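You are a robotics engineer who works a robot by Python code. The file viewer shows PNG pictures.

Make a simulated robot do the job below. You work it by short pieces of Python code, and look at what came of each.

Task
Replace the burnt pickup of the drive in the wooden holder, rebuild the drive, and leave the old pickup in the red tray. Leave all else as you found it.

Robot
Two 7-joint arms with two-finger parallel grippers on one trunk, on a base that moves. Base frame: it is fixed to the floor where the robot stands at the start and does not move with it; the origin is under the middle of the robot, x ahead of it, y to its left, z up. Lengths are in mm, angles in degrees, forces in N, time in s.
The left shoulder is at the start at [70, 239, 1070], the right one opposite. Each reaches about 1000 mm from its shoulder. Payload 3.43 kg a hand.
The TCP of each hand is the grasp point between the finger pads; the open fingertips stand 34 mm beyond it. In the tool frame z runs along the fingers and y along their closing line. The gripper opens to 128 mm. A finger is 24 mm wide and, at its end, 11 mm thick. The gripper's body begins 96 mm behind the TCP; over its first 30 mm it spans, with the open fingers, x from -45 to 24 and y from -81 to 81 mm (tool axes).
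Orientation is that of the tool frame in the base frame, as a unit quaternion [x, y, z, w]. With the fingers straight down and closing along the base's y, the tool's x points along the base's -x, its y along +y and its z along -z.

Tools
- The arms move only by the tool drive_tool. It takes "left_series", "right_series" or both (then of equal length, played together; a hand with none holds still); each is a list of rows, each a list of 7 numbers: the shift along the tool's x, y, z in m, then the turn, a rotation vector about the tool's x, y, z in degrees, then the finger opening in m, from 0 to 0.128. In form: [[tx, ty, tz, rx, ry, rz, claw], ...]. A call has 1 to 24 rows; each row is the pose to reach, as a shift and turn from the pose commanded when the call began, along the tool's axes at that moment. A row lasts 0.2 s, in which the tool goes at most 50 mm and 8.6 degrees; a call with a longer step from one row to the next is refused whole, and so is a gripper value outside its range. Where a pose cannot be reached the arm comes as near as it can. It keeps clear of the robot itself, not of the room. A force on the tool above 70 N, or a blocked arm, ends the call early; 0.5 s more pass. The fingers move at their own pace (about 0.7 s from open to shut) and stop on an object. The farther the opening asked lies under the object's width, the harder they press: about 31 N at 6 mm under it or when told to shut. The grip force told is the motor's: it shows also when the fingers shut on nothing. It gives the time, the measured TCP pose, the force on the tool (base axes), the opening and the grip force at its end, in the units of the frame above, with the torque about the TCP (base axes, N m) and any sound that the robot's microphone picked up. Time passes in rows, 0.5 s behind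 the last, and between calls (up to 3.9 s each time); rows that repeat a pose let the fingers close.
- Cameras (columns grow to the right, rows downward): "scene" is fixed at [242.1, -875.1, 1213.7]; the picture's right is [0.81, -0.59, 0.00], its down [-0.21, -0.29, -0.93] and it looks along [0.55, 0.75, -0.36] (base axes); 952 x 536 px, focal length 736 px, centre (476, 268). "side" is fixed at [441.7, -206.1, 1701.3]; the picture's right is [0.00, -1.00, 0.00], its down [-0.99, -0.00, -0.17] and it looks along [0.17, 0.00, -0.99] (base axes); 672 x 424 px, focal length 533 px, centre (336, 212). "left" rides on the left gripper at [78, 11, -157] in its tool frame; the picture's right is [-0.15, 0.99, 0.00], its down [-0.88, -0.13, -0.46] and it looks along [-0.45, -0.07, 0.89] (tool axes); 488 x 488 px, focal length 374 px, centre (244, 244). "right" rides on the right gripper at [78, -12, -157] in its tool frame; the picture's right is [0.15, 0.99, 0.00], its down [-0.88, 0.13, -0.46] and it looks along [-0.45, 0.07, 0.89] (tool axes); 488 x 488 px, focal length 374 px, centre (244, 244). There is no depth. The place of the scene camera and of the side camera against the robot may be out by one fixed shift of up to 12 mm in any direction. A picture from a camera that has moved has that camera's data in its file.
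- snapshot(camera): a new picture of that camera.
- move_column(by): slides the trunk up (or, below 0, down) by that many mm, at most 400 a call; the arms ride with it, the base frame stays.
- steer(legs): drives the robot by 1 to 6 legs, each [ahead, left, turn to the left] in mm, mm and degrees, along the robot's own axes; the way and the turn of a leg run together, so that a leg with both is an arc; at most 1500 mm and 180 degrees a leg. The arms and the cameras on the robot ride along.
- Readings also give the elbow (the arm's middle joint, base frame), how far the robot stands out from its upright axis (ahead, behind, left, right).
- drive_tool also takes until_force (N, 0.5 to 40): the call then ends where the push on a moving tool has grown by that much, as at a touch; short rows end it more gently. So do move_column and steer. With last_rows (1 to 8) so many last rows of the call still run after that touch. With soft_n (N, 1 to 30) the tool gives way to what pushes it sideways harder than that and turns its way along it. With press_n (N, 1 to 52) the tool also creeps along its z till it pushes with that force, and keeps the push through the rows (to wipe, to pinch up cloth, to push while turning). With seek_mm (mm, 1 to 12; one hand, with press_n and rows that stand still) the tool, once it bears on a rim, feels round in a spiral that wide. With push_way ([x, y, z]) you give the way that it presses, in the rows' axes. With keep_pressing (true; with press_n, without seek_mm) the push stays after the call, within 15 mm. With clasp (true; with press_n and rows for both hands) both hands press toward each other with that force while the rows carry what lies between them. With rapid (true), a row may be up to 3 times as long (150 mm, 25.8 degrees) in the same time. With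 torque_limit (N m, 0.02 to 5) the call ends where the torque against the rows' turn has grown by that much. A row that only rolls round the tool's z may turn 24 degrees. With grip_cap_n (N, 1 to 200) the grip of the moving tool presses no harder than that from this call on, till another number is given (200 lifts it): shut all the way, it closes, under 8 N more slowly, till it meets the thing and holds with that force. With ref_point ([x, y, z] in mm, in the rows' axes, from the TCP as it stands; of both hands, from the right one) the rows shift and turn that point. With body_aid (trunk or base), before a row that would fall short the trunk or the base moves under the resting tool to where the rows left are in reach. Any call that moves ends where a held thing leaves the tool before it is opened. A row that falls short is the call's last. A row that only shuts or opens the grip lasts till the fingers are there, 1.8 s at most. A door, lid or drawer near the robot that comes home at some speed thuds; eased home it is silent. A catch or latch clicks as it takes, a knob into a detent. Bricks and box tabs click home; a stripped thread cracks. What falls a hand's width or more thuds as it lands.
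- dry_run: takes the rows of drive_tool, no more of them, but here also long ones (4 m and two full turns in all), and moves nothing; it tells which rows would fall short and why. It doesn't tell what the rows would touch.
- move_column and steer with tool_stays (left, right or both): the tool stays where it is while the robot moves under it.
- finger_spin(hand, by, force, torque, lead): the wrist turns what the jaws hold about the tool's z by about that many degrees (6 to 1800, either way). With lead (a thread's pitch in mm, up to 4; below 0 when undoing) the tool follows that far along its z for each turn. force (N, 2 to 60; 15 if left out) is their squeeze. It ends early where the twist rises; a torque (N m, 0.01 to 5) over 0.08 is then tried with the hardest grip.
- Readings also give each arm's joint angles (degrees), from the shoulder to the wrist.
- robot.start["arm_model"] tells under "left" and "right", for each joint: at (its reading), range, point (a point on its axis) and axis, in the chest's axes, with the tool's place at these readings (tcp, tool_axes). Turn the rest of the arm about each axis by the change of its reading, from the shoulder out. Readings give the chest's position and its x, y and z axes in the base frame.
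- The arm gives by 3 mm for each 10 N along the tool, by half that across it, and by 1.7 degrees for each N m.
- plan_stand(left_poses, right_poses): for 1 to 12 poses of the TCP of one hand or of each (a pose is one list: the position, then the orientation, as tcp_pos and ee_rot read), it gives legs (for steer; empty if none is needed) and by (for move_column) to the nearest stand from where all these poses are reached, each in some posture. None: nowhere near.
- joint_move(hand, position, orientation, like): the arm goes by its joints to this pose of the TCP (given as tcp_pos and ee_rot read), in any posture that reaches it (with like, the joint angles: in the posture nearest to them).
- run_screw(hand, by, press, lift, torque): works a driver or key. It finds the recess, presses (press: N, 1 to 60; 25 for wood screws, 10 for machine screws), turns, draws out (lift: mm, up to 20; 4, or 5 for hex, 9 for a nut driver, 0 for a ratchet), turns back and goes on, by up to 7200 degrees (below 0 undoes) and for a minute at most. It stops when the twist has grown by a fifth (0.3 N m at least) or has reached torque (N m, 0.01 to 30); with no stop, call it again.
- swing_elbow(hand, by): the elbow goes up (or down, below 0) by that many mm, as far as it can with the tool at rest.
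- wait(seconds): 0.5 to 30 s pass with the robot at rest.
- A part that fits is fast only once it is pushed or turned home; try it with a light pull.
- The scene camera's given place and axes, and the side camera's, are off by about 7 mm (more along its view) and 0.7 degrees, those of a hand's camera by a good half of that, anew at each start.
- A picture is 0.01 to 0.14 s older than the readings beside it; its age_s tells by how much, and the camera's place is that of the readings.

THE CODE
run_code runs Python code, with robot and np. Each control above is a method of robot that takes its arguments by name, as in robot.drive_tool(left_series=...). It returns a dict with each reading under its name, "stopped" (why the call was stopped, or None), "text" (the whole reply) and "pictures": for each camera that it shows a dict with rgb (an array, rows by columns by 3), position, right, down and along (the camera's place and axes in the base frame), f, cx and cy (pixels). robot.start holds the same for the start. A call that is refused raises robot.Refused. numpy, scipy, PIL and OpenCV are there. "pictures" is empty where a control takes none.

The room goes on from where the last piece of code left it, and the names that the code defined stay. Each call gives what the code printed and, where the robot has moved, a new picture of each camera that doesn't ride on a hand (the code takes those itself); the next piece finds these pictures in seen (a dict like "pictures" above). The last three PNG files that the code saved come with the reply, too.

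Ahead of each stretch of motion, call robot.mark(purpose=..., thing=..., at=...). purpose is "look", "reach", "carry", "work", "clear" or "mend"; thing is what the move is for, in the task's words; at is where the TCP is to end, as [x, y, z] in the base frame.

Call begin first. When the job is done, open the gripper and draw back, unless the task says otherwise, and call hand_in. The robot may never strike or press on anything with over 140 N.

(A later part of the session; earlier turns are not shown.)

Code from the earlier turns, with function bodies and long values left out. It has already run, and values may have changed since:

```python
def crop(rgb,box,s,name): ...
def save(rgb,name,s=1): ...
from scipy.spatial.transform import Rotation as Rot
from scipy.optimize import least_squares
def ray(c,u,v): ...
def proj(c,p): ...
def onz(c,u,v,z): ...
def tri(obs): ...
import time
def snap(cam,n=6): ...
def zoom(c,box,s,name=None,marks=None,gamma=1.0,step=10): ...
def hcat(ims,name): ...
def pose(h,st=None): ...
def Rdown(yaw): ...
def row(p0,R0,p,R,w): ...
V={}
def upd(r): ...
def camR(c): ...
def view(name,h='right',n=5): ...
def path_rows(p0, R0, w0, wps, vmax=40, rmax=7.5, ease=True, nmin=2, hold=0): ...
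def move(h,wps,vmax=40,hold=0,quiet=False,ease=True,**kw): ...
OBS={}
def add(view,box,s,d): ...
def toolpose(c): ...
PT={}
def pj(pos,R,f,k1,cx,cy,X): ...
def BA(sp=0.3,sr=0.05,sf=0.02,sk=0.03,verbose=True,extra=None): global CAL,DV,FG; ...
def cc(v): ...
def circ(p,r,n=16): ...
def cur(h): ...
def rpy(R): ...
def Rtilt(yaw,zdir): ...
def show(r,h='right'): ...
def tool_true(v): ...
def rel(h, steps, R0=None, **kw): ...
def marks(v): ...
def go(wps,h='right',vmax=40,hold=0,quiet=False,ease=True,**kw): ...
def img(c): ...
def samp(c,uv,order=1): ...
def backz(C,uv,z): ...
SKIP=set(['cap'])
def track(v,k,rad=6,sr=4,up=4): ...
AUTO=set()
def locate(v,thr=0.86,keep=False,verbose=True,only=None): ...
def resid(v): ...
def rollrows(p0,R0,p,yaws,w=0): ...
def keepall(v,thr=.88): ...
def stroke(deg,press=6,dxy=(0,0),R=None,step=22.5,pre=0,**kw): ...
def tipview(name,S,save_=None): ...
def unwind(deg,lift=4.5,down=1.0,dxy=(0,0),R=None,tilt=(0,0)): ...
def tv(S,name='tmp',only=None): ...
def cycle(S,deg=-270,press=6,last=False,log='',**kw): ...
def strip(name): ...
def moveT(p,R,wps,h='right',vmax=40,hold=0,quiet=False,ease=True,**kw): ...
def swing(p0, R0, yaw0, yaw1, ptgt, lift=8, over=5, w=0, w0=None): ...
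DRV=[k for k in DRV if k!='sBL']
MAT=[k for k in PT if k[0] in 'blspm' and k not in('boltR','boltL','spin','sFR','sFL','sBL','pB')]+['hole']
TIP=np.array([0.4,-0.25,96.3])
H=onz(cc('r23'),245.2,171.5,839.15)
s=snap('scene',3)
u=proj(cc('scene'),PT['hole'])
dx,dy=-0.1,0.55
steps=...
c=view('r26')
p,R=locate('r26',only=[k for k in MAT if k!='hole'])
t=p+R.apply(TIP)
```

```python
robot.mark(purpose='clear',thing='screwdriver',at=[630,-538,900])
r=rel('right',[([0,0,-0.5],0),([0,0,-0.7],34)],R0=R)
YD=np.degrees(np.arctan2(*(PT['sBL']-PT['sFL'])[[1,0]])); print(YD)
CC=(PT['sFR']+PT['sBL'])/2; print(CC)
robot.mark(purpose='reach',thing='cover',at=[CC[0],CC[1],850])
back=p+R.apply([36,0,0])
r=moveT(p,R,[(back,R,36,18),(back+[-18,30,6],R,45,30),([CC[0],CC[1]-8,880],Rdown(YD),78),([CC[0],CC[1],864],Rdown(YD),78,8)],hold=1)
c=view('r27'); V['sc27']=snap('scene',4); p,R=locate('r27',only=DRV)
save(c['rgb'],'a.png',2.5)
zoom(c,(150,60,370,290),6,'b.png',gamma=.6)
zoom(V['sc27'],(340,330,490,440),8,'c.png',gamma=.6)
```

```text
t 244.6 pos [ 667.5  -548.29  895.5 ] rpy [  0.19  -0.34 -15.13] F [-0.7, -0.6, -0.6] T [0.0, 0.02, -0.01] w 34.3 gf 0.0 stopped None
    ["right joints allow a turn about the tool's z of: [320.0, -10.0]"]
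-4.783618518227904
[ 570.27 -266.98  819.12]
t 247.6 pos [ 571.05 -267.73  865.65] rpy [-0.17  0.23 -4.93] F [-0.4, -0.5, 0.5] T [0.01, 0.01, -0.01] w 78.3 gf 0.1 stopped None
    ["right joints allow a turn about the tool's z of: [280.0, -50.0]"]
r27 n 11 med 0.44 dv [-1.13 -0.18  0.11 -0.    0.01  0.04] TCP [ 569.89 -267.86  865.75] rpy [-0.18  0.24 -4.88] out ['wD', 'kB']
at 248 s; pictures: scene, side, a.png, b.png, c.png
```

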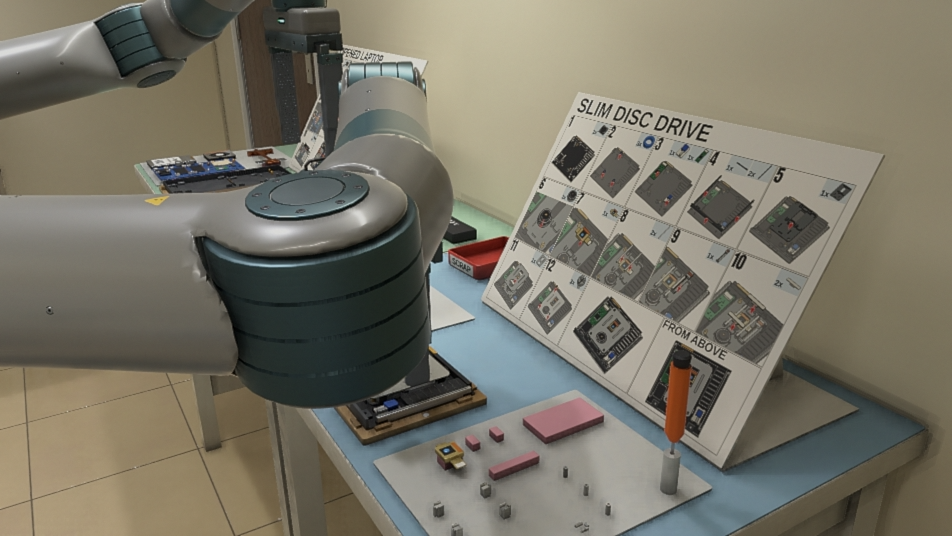

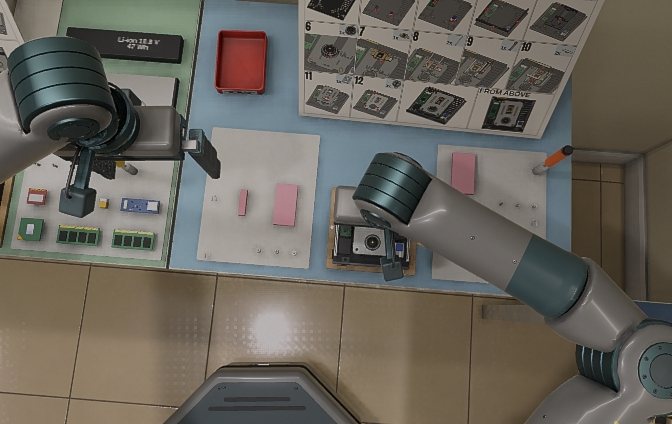

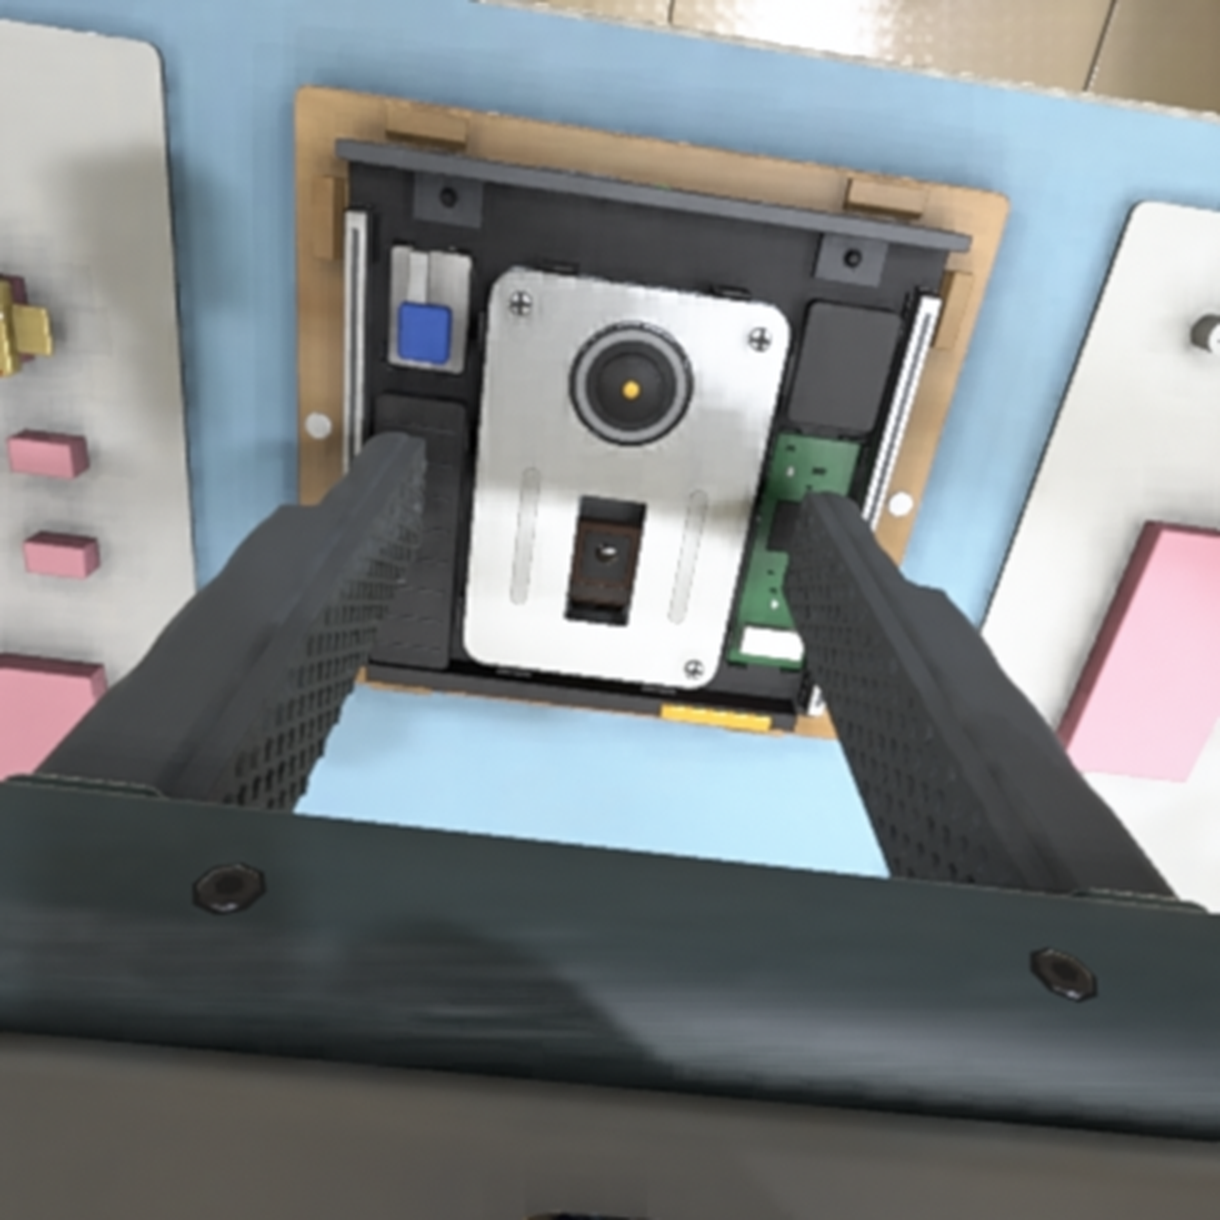

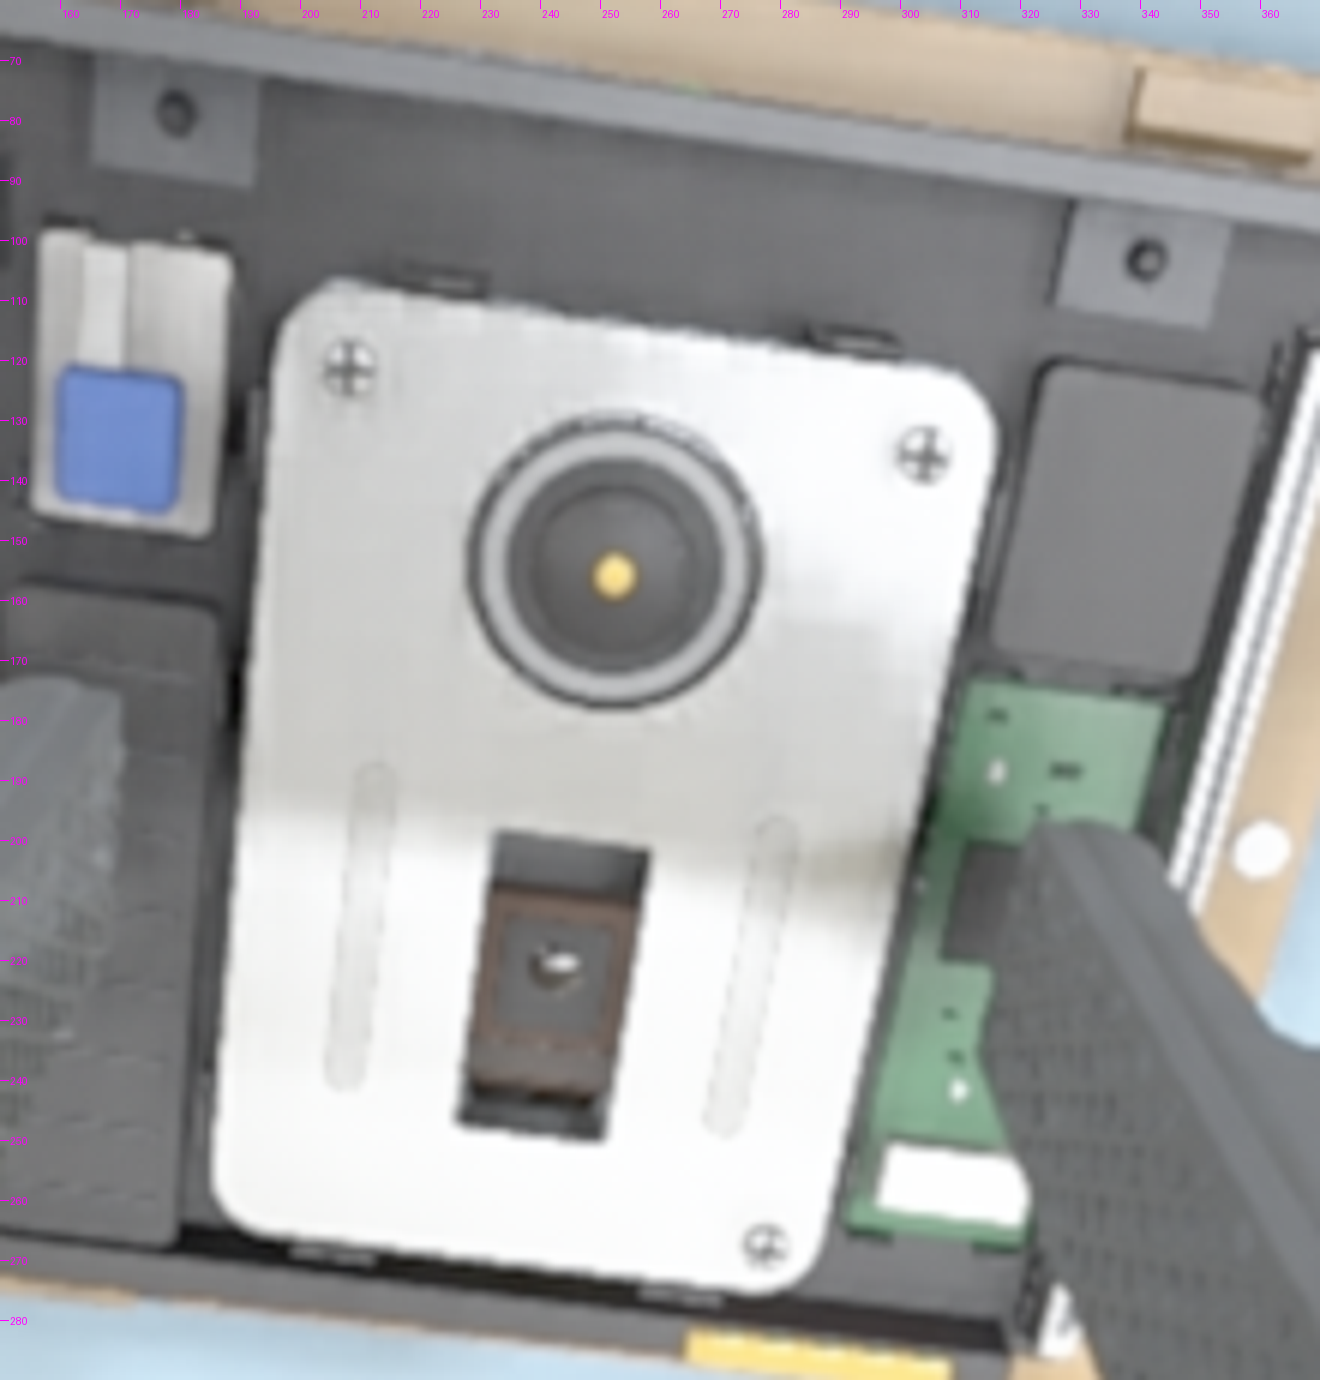

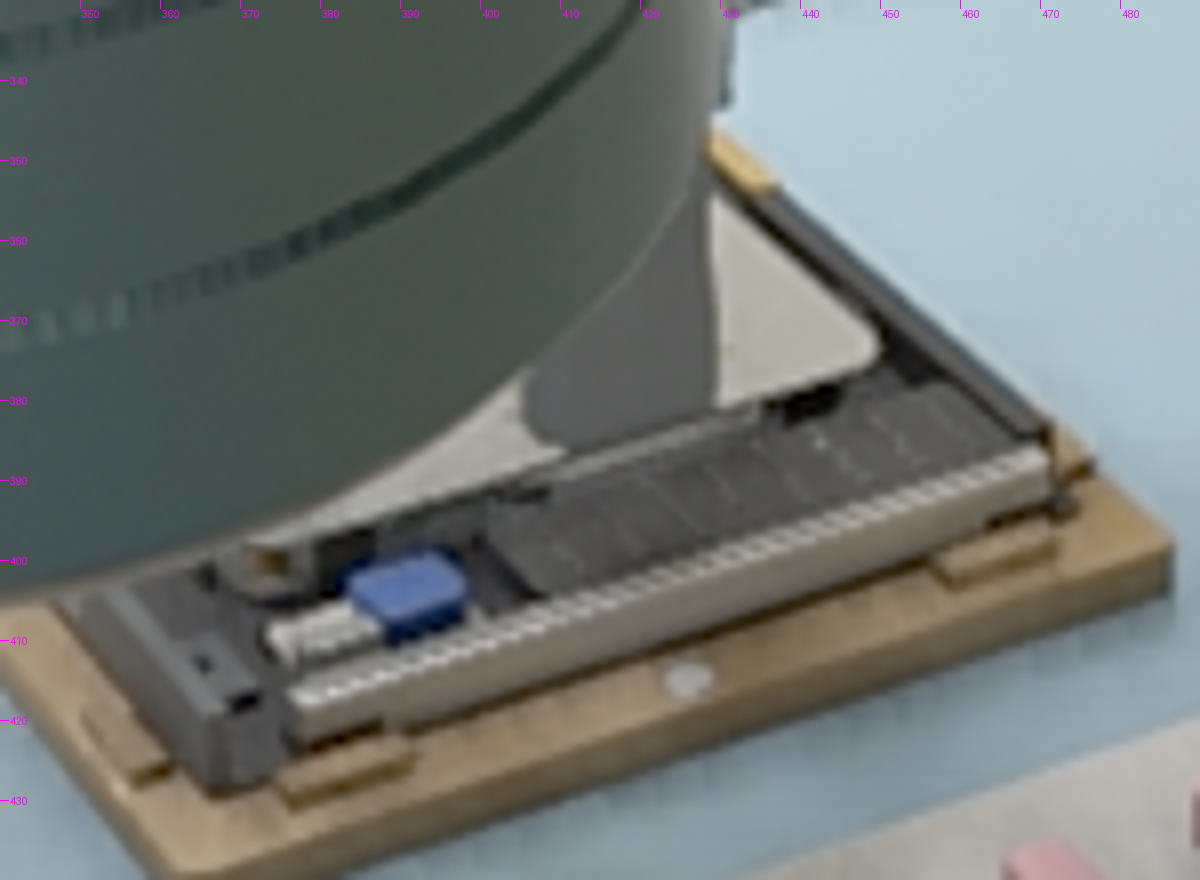

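```python
# keep only drive landmarks in views taken after the drive could have shifted in its holder
for v in('r8','r9'):
    for k in list(OBS):
        if v in OBS[k] and (k in MAT or k in('boltR','boltL')) : 
            pass
add('r27',(150,60),6,dict(spin=(614,576),holeR=(177,112),holeL=(1147,260),d1=(997,771),d2=(959,1090),kA=(888,1143),kD=(874,1210),pB=(1167,704),wA=(494,830),wB=(652,850),wC=(604,1143),wD=(455,1124),cA=(963,841),cD=(941,959)))
add('r22',(220,0),6,dict(spin=(693,212),d1=(999,389),d2=(977,702),d3=(1040,689),kA=(923,754),kB=(1054,755),kC=(1046,818),kD=(914,816),pB=(1141,307),wA=(590,475),wB=(725,476),wC=(691,767),wD=(561,766),cA=(973,457),cB=(1088,457),cC=(1066,577),cD=(954,575)))
add('r18',(190,40),6,dict(spin=(931,660),holeR=(1297,291),holeL=(1063,1018),d1=(687,943),d2=(404,932),pB=(730,1060),wA=(712,547),wB=(681,685),wC=(402,643),wD=(427,500)))
add('r15',(150,100),7,dict(spin=(553,230),d1=(351,579),cA=(285,554),cB=(275,677),cC=(152,660),cD=(161,538),wA=(287,96),wB=(275,266)))
for v in('r8','r9'):
    for k in list(OBS):
        if (k,v) in AUTO and (k in MAT or k in('boltR','boltL','wA','olens','cA','cD')): OBS[k].pop(v,None)
OBS['olens']={k:u for k,u in OBS['olens'].items() if k in('r1','r5')}; SKIP.add('olens')
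t=time.time();s=BA(sp=0.8,sr=0.12,sf=0.003,sk=0.002);print(time.time()-t)
for k in ['sFR','sFL','sBL','spin','wA','wB','wC','wD','holeR','holeL','d1','d2','d3','cA','cB','cC','cD','kA','kB','kC','kD','pB','p1','p2','p3','hole','mA','mB','mC','mD','lens','boltR','boltL','bA','bB','bC','bD']: print(k,PT[k],end='; ')
p,R=tool_true('r27'); print('\n',p,rpy(R))
C=cc('r27')
def edge_pts(v,a,b,z,n=12,half=3.0,chan=None):
    # subpixel strongest edge across the line a-b (pixels), back-projected on height z
    c=V[v];a=np.array(a,float);b=np.array(b,float);d=(b-a)/np.linalg.norm(b-a);nn=np.array([-d[1],d[0]]);out=[]
    ts=np.arange(-half,half+.01,.1)
    for t in np.linspace(0,1,n):
        q=a+(b-a)*t
        pr=np.mean([samp(c,q+d*k+ts[:,None]*nn,3) for k in(-1,0,1)],0); pr=pr.mean(1) if chan is None else pr@np.array(chan,float)
        g=np.abs(np.gradient(pr)); i=g.argmax(); w=np.clip(g-g[i]*.6,0,None)*(abs(ts-ts[i])<1.2)
        out.append(q+nn*(w@ts)/w.sum())
    return backz(cc(v),np.array(out),z)
YD=np.degrees(np.arctan2(*(PT['sBL']-PT['sFL'])[[1,0]])); CC=(PT['sFR']+PT['sBL'])/2; RD=Rot.from_euler('z',YD,degrees=True)
def D(p): return RD.inv().apply(np.array(p)-[CC[0],CC[1],0])
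def W(d): return RD.apply(np.array(d,float))+[CC[0],CC[1],0]
print(YD,CC)
for nm,a,b in[('R',(195,128),(185.6,250)),('L',(315.5,138),(288,260)),('F',(212,108),(303,120.8)),('B',(198,265.5),(273,275))]:
    e=D(edge_pts('r27',a,b,818.1)); print(nm,e[0],e[-1],e.mean(0))
print('tcp',D(p))
```

```text
cost 92.72272995944755 {'r0': 0.22, 'r1': 0.16, 'r15': 0.14, 'r18': 0.13, 'r2': 0.15, 'r22': 0.18, 'r27': 0.24, 'r3': 0.08, 'r4': 0.1, 'r5': 0.15, 'r6': 0.14, 'r7': 0.13, 'r8': 0.05, 'r9': 0.23, 'scene': 0.24, 'side': 0.22, 'fing': 0.22, 'prior': 0.17}
right [ 0.68  4.08  6.8   0.42 -0.18  0.35] [0.0007, 0.0] +- [0.33 0.42 0.8  0.11 0.09 0.07] [0.0024, 0.0015]
left [-0.  0. -0. -0.  0.  0.] [-0.0, 0.0] +- [3.  3.  5.  0.4 0.4 0.4] [0.003, 0.002]
scene [-6.1  -0.84  7.59 -0.8  -0.37  0.47] [0.0001, -0.0001] +- [1.62 1.81 2.28 0.14 0.12 0.14] [0.0028, 0.002]
side [ 3.26 -0.77  9.12  0.23 -0.29  0.41] [0.0015, -0.0005] +- [4.2  3.78 3.22 0.24 0.27 0.1 ] [0.003, 0.002]
finger [11.63  0.97 33.99]
r0 [-0.03  0.12 -1.05  0.01  0.03  0.04]
r1 [ 0.13  0.11 -0.01  0.01  0.01 -0.02]
r15 [-1.08  0.08 -0.17 -0.01  0.09 -0.02]
r18 [ 0.04  0.41 -0.31  0.01  0.02 -0.03]
r2 [-0.03 -0.55 -0.05 -0.01  0.11  0.01]
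r22 [ 0.15 -0.38  0.09 -0.01 -0.02 -0.01]
r27 [-0.66 -0.1  -0.3  -0.04  0.04  0.02]
r3 [ 0.29  0.3   0.26 -0.02 -0.04  0.01]
r4 [ 0.01 -0.13  0.32  0.02 -0.03 -0.02]
r5 [ 0.19 -0.62 -0.26 -0.08 -0.04  0.01]
r6 [ 0.86  0.62  0.82  0.02 -0.1   0.02]
r7 [-0.63  0.19 -0.26  0.04  0.07 -0.03]
r8 [ 0.38 -0.44  0.07 -0.04 -0.04 -0.02]
r9 [ 0.25  0.34  0.95  0.07 -0.03 -0.02]
22.73734402656555
sFR [ 528.63 -288.58  819.34]; sFL [ 532.88 -238.82  819.34]; sBL [ 612.55 -245.53  819.32]; spin [ 544.86 -264.82  822.07]; wA [ 570.04 -274.64  818.59]; wB [ 571.34 -259.4   818.42]; wC [ 602.83 -262.04  818.23]; wD [ 601.5  -277.36  818.6 ]; holeR [ 510.33 -304.03  812.51]; holeL [ 517.4  -220.26  811.87]; d1 [ 564.69 -226.22  809.5 ]; d2 [ 599.16 -225.36  809.3 ]; d3 [ 598.1  -218.09  809.54]; cA [ 571.61 -228.68  809.99]; cB [ 572.61 -215.65  810.48]; cC [ 585.46 -216.8   810.91]; cD [ 584.4  -229.57  809.81]; kA [ 603.98 -232.46  813.06]; kB [ 605.29 -217.18  813.45]; kC [ 612.53 -217.92  814.44]; kD [ 611.38 -233.09  813.62]; pB [ 557.27 -211.33  809.99]; p1 [ 605.64 -538.67  812.13]; p2 [ 608.07 -510.72  812.15]; p3 [ 610.47 -482.94  811.81]; hole [ 667.76 -548.1   839.39]; mA [ 470.75 -548.92  802.01]; mB [ 486.37 -362.46  801.29]; mC [ 716.78 -382.31  802.11]; mD [ 701.35 -568.51  801.3 ]; lens [ 537.69 -406.52  816.6 ]; boltR [ 560.87 -335.21  807.33]; boltL [ 572.43 -198.26  807.48]; bA [ 627.38 -437.29  809.32]; bB [ 630.91 -399.46  809.02]; bC [ 700.52 -405.4   809.24]; bD [ 696.61 -443.12  809.72]; 
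 [ 570.28 -267.91  865.3 ] [-0.22  0.26 -4.9 ]
-4.816149898026511 [ 570.59 -267.06  819.33]
R [-35.04 -31.29 818.1 ] [ 36.96 -31.36 818.1 ] [ -0.69 -31.35 818.1 ]
L [-38.77  31.54 818.1 ] [ 35.08  31.49 818.1 ] [ -3.56  31.47 818.1 ]
F [-45.8  -23.77 818.1 ] [-46.2   23.27 818.1 ] [-46.01  -0.34 818.1 ]
B [ 46.91 -23.03 818.1 ] [ 46.92  23.96 818.1 ] [ 46.93   0.38 818.1 ]
tcp [ -0.24  -0.88 865.3 ]
at 248 s; pictures: none, as the robot has not moved
```

```python
DRV=['spin','holeR','holeL','d1','d2','d3','cB','cC','kA','kB','kC','kD','pB','cA','cD']
COV=['wA','wB','wC','wD']
def locate(v,thr=0.86,keep=False,verbose=True,only=None):
    DV.pop(v,None)
    for it in range(2):
        ob={}
        for k in (only or PT):
            if k in SKIP or k not in OBS: continue
            t=track(v,k,sr=5 if it==0 else 2)
            if t is not None and t[1]>thr: ob[k]=t[0]
        if len(ob)<3:
            print('locate: too few',list(ob)); DV.pop(v,None); return tool_true(v)
        X=np.array([PT[k] for k in ob]);U=np.array(list(ob.values()))
        def f(x):
            DV[v]=x; return np.r_[((proj(cc(v),X)-U)/.3).ravel(),x/[.8,.8,.8,.08,.08,.15]]
        s=least_squares(f,np.zeros(6),loss='cauchy',f_scale=1.5); DV[v]=s.x
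    e=proj(cc(v),X)-U; n=np.linalg.norm(e,axis=1)
    p,R=tool_true(v)
    if verbose: print(v,'n',len(ob),'med',np.round(np.median(n),2),'dv',s.x,'TCP',p,'D',D(p),'rpy',rpy(R),'out',[k for k,ni in zip(ob,n) if ni>.8])
    return p,R
tg=W([0.2,0.05,849.5]); R1=Rdown(YD)
r=moveT(p,R,[(tg+[0,0,9],R1,74,4.5),(tg,R1,70,4)],hold=1,until_force=4)
c=view('r28'); p,R=locate('r28',only=DRV+COV)
zoom(c,(140,70,380,310),5,'a.png',gamma=.6)
```

```text
t 249.2 pos [ 572.12 -265.88  849.63] rpy [ 0.34 -0.04 -4.98] F [-0.2, 0.0, 1.6] T [-0.07, 0.01, -0.04] w 71.0 gf 0.0 stopped None
    ["right joints allow a turn about the tool's z of: [280.0, -50.0]"]
r28 n 10 med 0.22 dv [-0.6  -0.46 -0.15 -0.02  0.01  0.05] TCP [ 571.5  -266.34  849.46] D [  0.85   0.79 849.46] rpy [ 0.31 -0.04 -4.94] out ['pB']
at 249 s; pictures: scene, side, a.png
```

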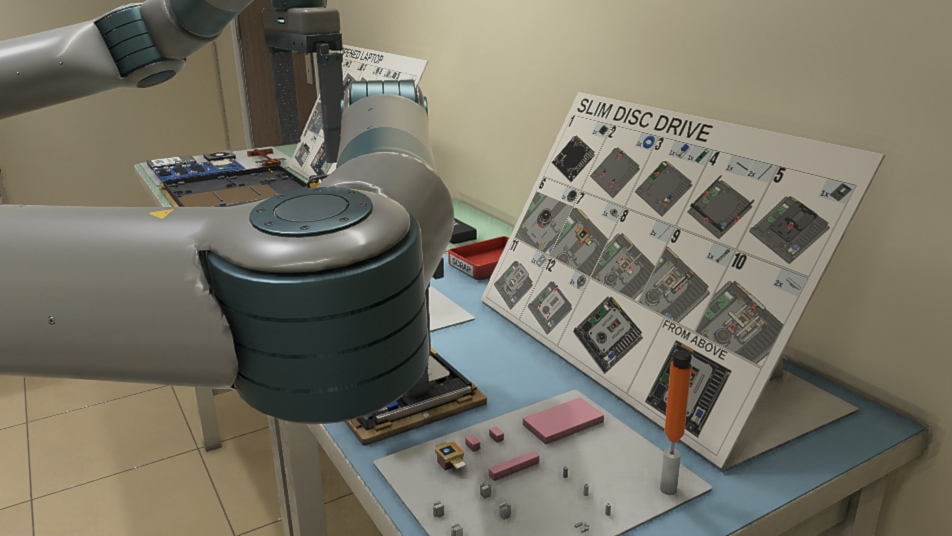

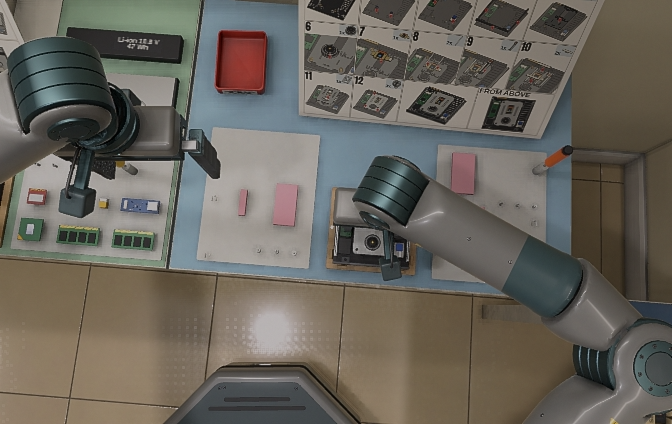

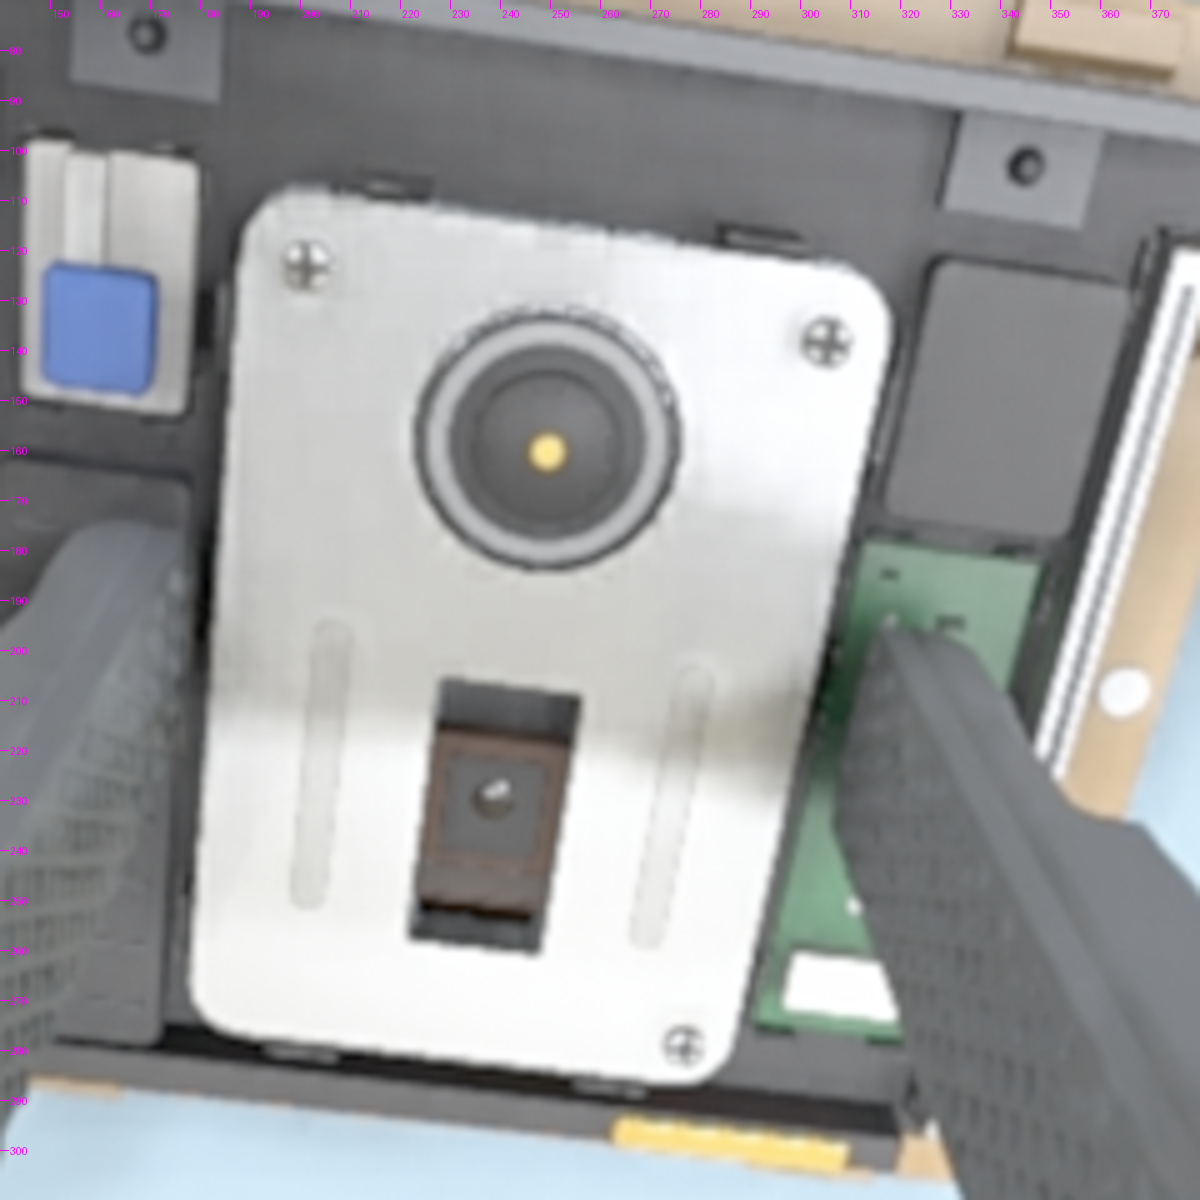

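```python
d=RD.apply([-0.3,-0.7,0]); rv=[-0.2,0,0.1]
r=rel('right',[(d,67,rv),(d,65,rv),(d,50,rv),(d,50,rv)],R0=R,grip_cap_n=12)
c=view('cov_seat',n=6); p,R=locate('cov_seat',only=DRV+COV)
zoom(c,(140,70,380,310),5,'a.png',gamma=.6)
```

```text
t 250.4 pos [ 571.72 -265.89  848.26] rpy [ 0.13  0.05 -5.11] F [1.6, -0.6, 3.7] T [-0.06, 0.02, 0.04] w 61.4 gf 11.6 stopped None
    ["right joints allow a turn about the tool's z of: [280.0, -50.0]"]
cov_seat n 10 med 0.42 dv [-0.06 -1.16  1.03 -0.02 -0.01  0.04] TCP [ 571.68 -267.04  849.3 ] D [  1.09   0.11 849.3 ] rpy [ 0.11  0.04 -5.06] out []
at 250 s; pictures: scene, side, a.png
```

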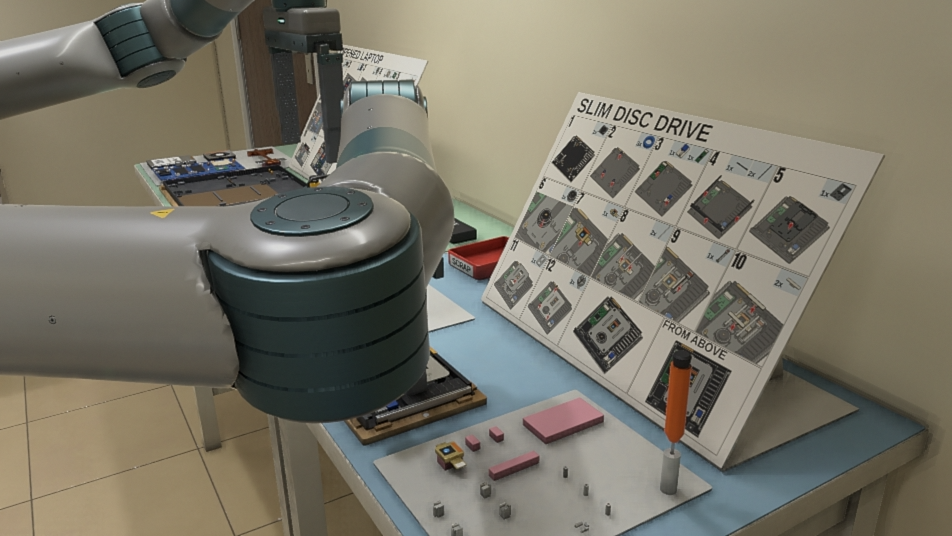

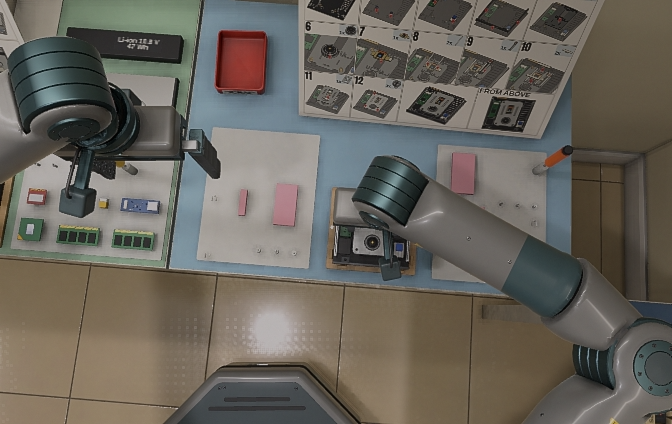

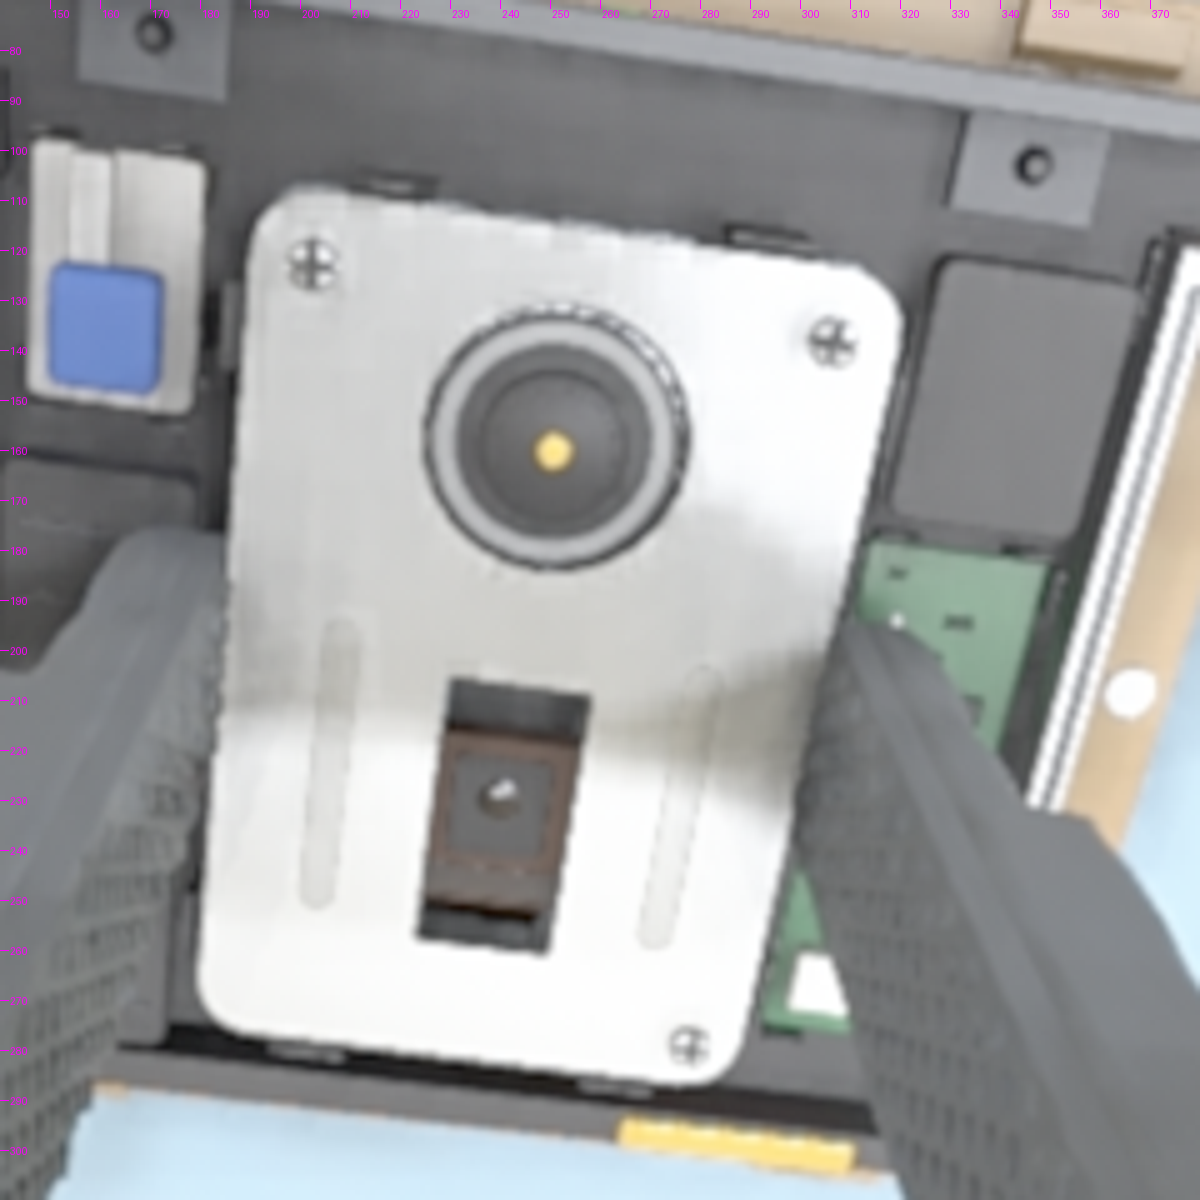

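```python
robot.mark(purpose='carry',thing='cover with its loosened screws to the large foam pad',at=[664,-421.3,841])
r=rel('right',[([0,0,z],50) for z in(1,2.2,3.5,5,6)],R0=R,until_force=8)
c=view('r29',n=5); p,R=locate('r29',only=DRV)
hcat([zoom(V['cov_seat'],(170,95,335,300),4.5,gamma=.7),zoom(c,(170,95,335,300),4.5,gamma=.7)],'a.png')
s=snap('scene',3)
hcat([zoom(V['sc27'],(340,350,490,440),5,gamma=.6),zoom(s,(340,350,490,440),5,gamma=.6)],'b.png')
```

```text
t 251.7 pos [ 570.01 -265.94  852.74] rpy [ 0.1   0.06 -5.16] F [-0.2, -0.1, 0.5] T [-0.02, -0.03, -0.02] w 61.4 gf 11.9 stopped None
    ["right joints allow a turn about the tool's z of: [280.0, -50.0]"]
r29 n 7 med 0.38 dv [ 1.17 -0.74 -0.06 -0.03 -0.   -0.01] TCP [ 571.19 -266.77  852.69] D [  0.57   0.33 852.69] rpy [ 0.07  0.05 -5.17] out []
at 252 s; pictures: scene, side, a.png, b.png
```

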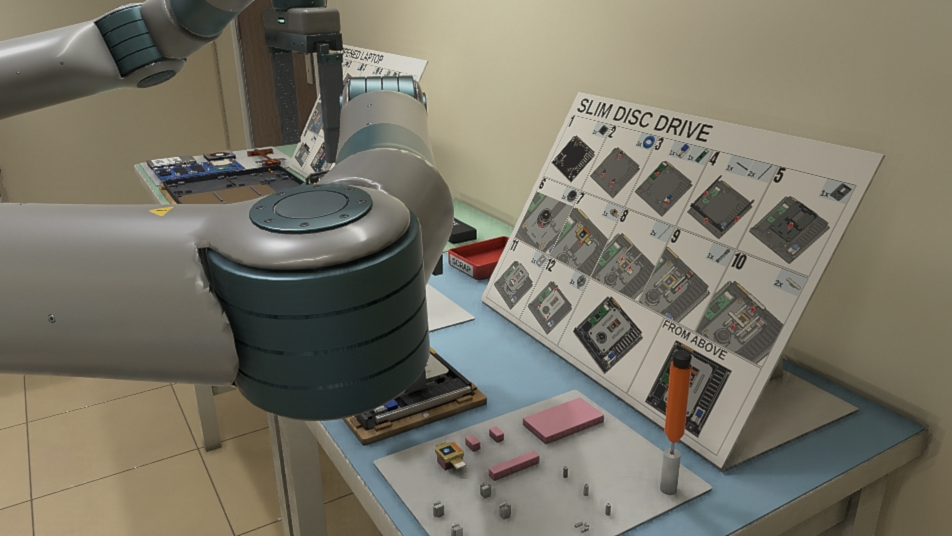

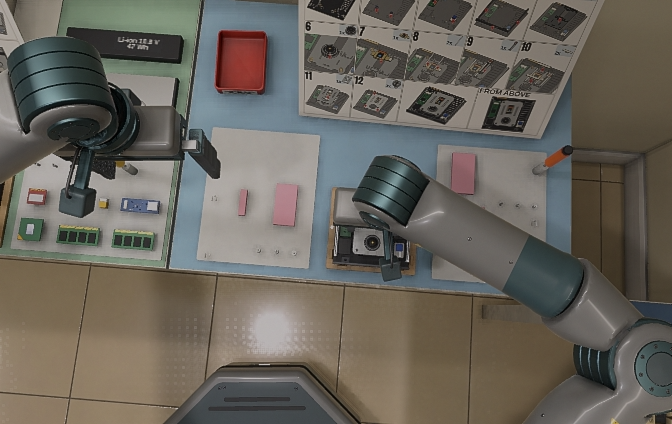

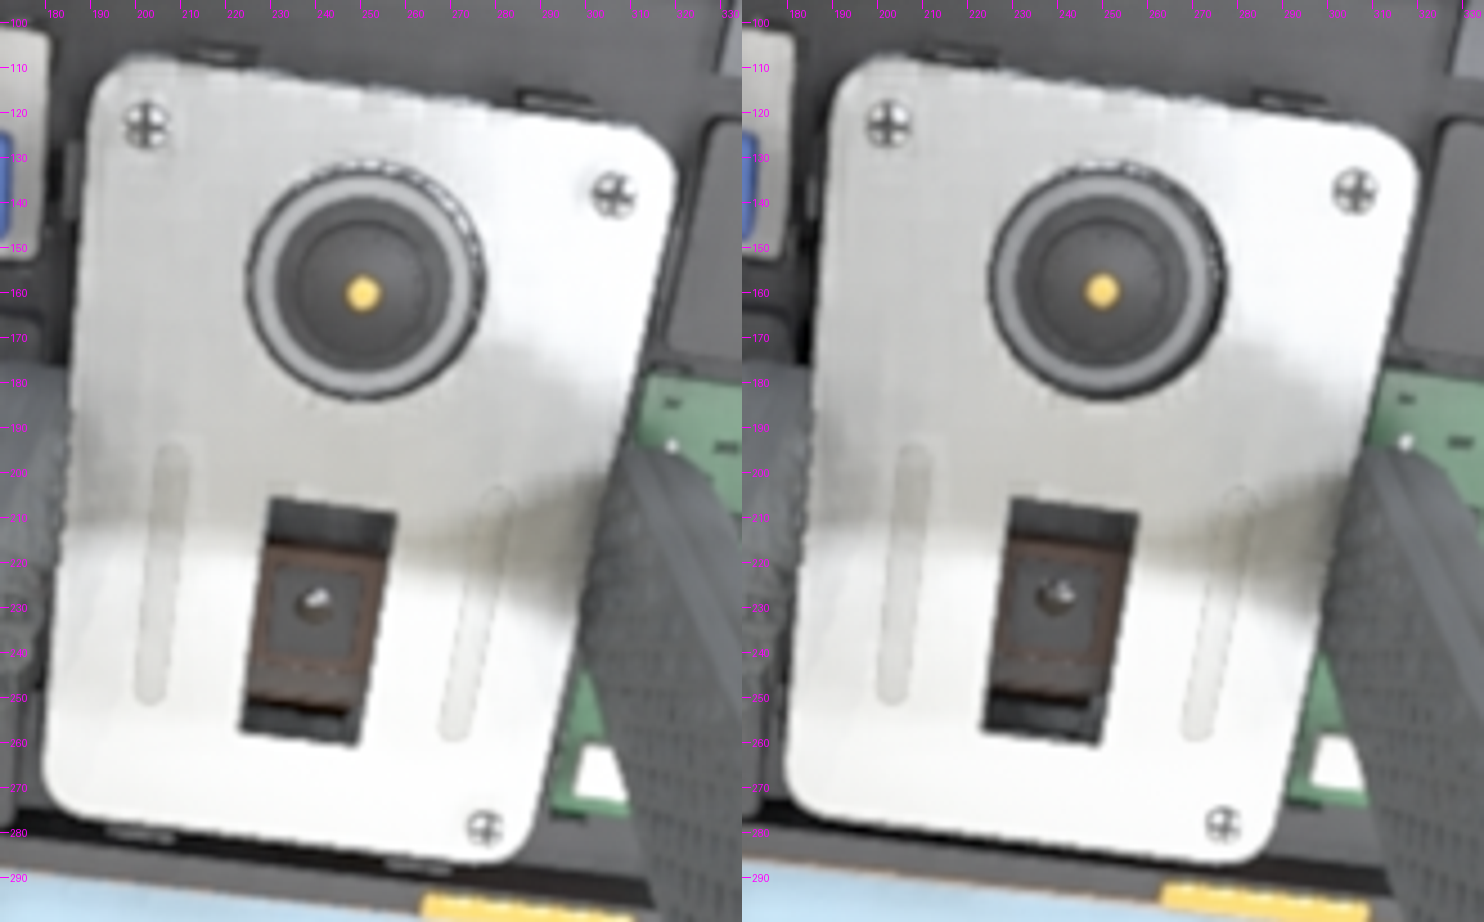

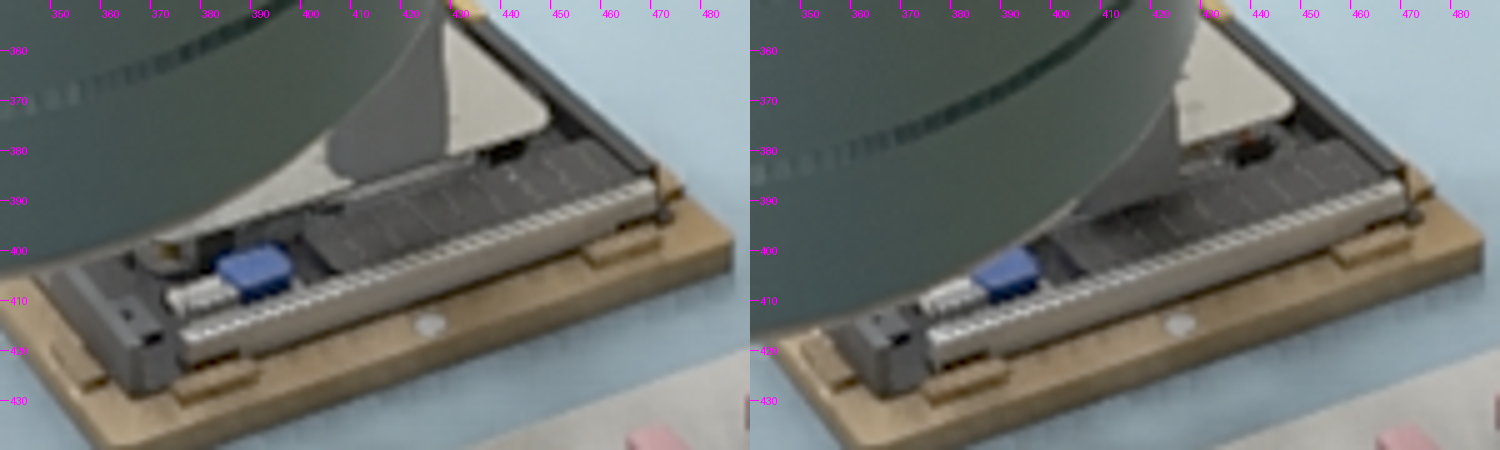

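```python
MATL=[k for k in MAT if k!='hole']
PADC=np.mean([PT[k] for k in('bA','bB','bC','bD')],0); print(PADC)
tg=np.array([PADC[0]+0.9,PADC[1],847.5])
r=moveT(p,R,[(p+[0,0,10],R,50,5),(p+[6,-10,18],R,50,12),(tg+[-6,10,20],R1,50,26),(tg+[0,0,9],R1,50,11),(tg,R1,50,5)],hold=1)
c=view('r30'); p,R=locate('r30',only=MATL)
save(c['rgb'],'a.png',2.5)
V['sd30']=snap('side',4); V['sc30']=snap('scene',4)
hcat([zoom(V['sd30'],(345,190,405,265),12,gamma=.7),zoom(V['sc30'],(500,380,630,460),6,gamma=.8)],'b.png')
```

```text
[ 663.86 -421.32  809.33]
t 254.8 pos [ 665.26 -421.69  848.64] rpy [ 0.02 -0.03 -4.52] F [-0.3, -0.5, 0.1] T [0.02, 0.02, 0.04] w 61.4 gf 12.0 stopped None
    ["right joints allow a turn about the tool's z of: [310.0, -20.0]"]
r30 n 4 med 0.35 dv [-0.33  0.64  0.6   0.02 -0.01  0.03] TCP [ 664.94 -420.95  849.25] D [ 106.94 -145.42  849.25] rpy [ 0.05 -0.03 -4.49] out []
at 255 s; pictures: scene, side, a.png, b.png
```

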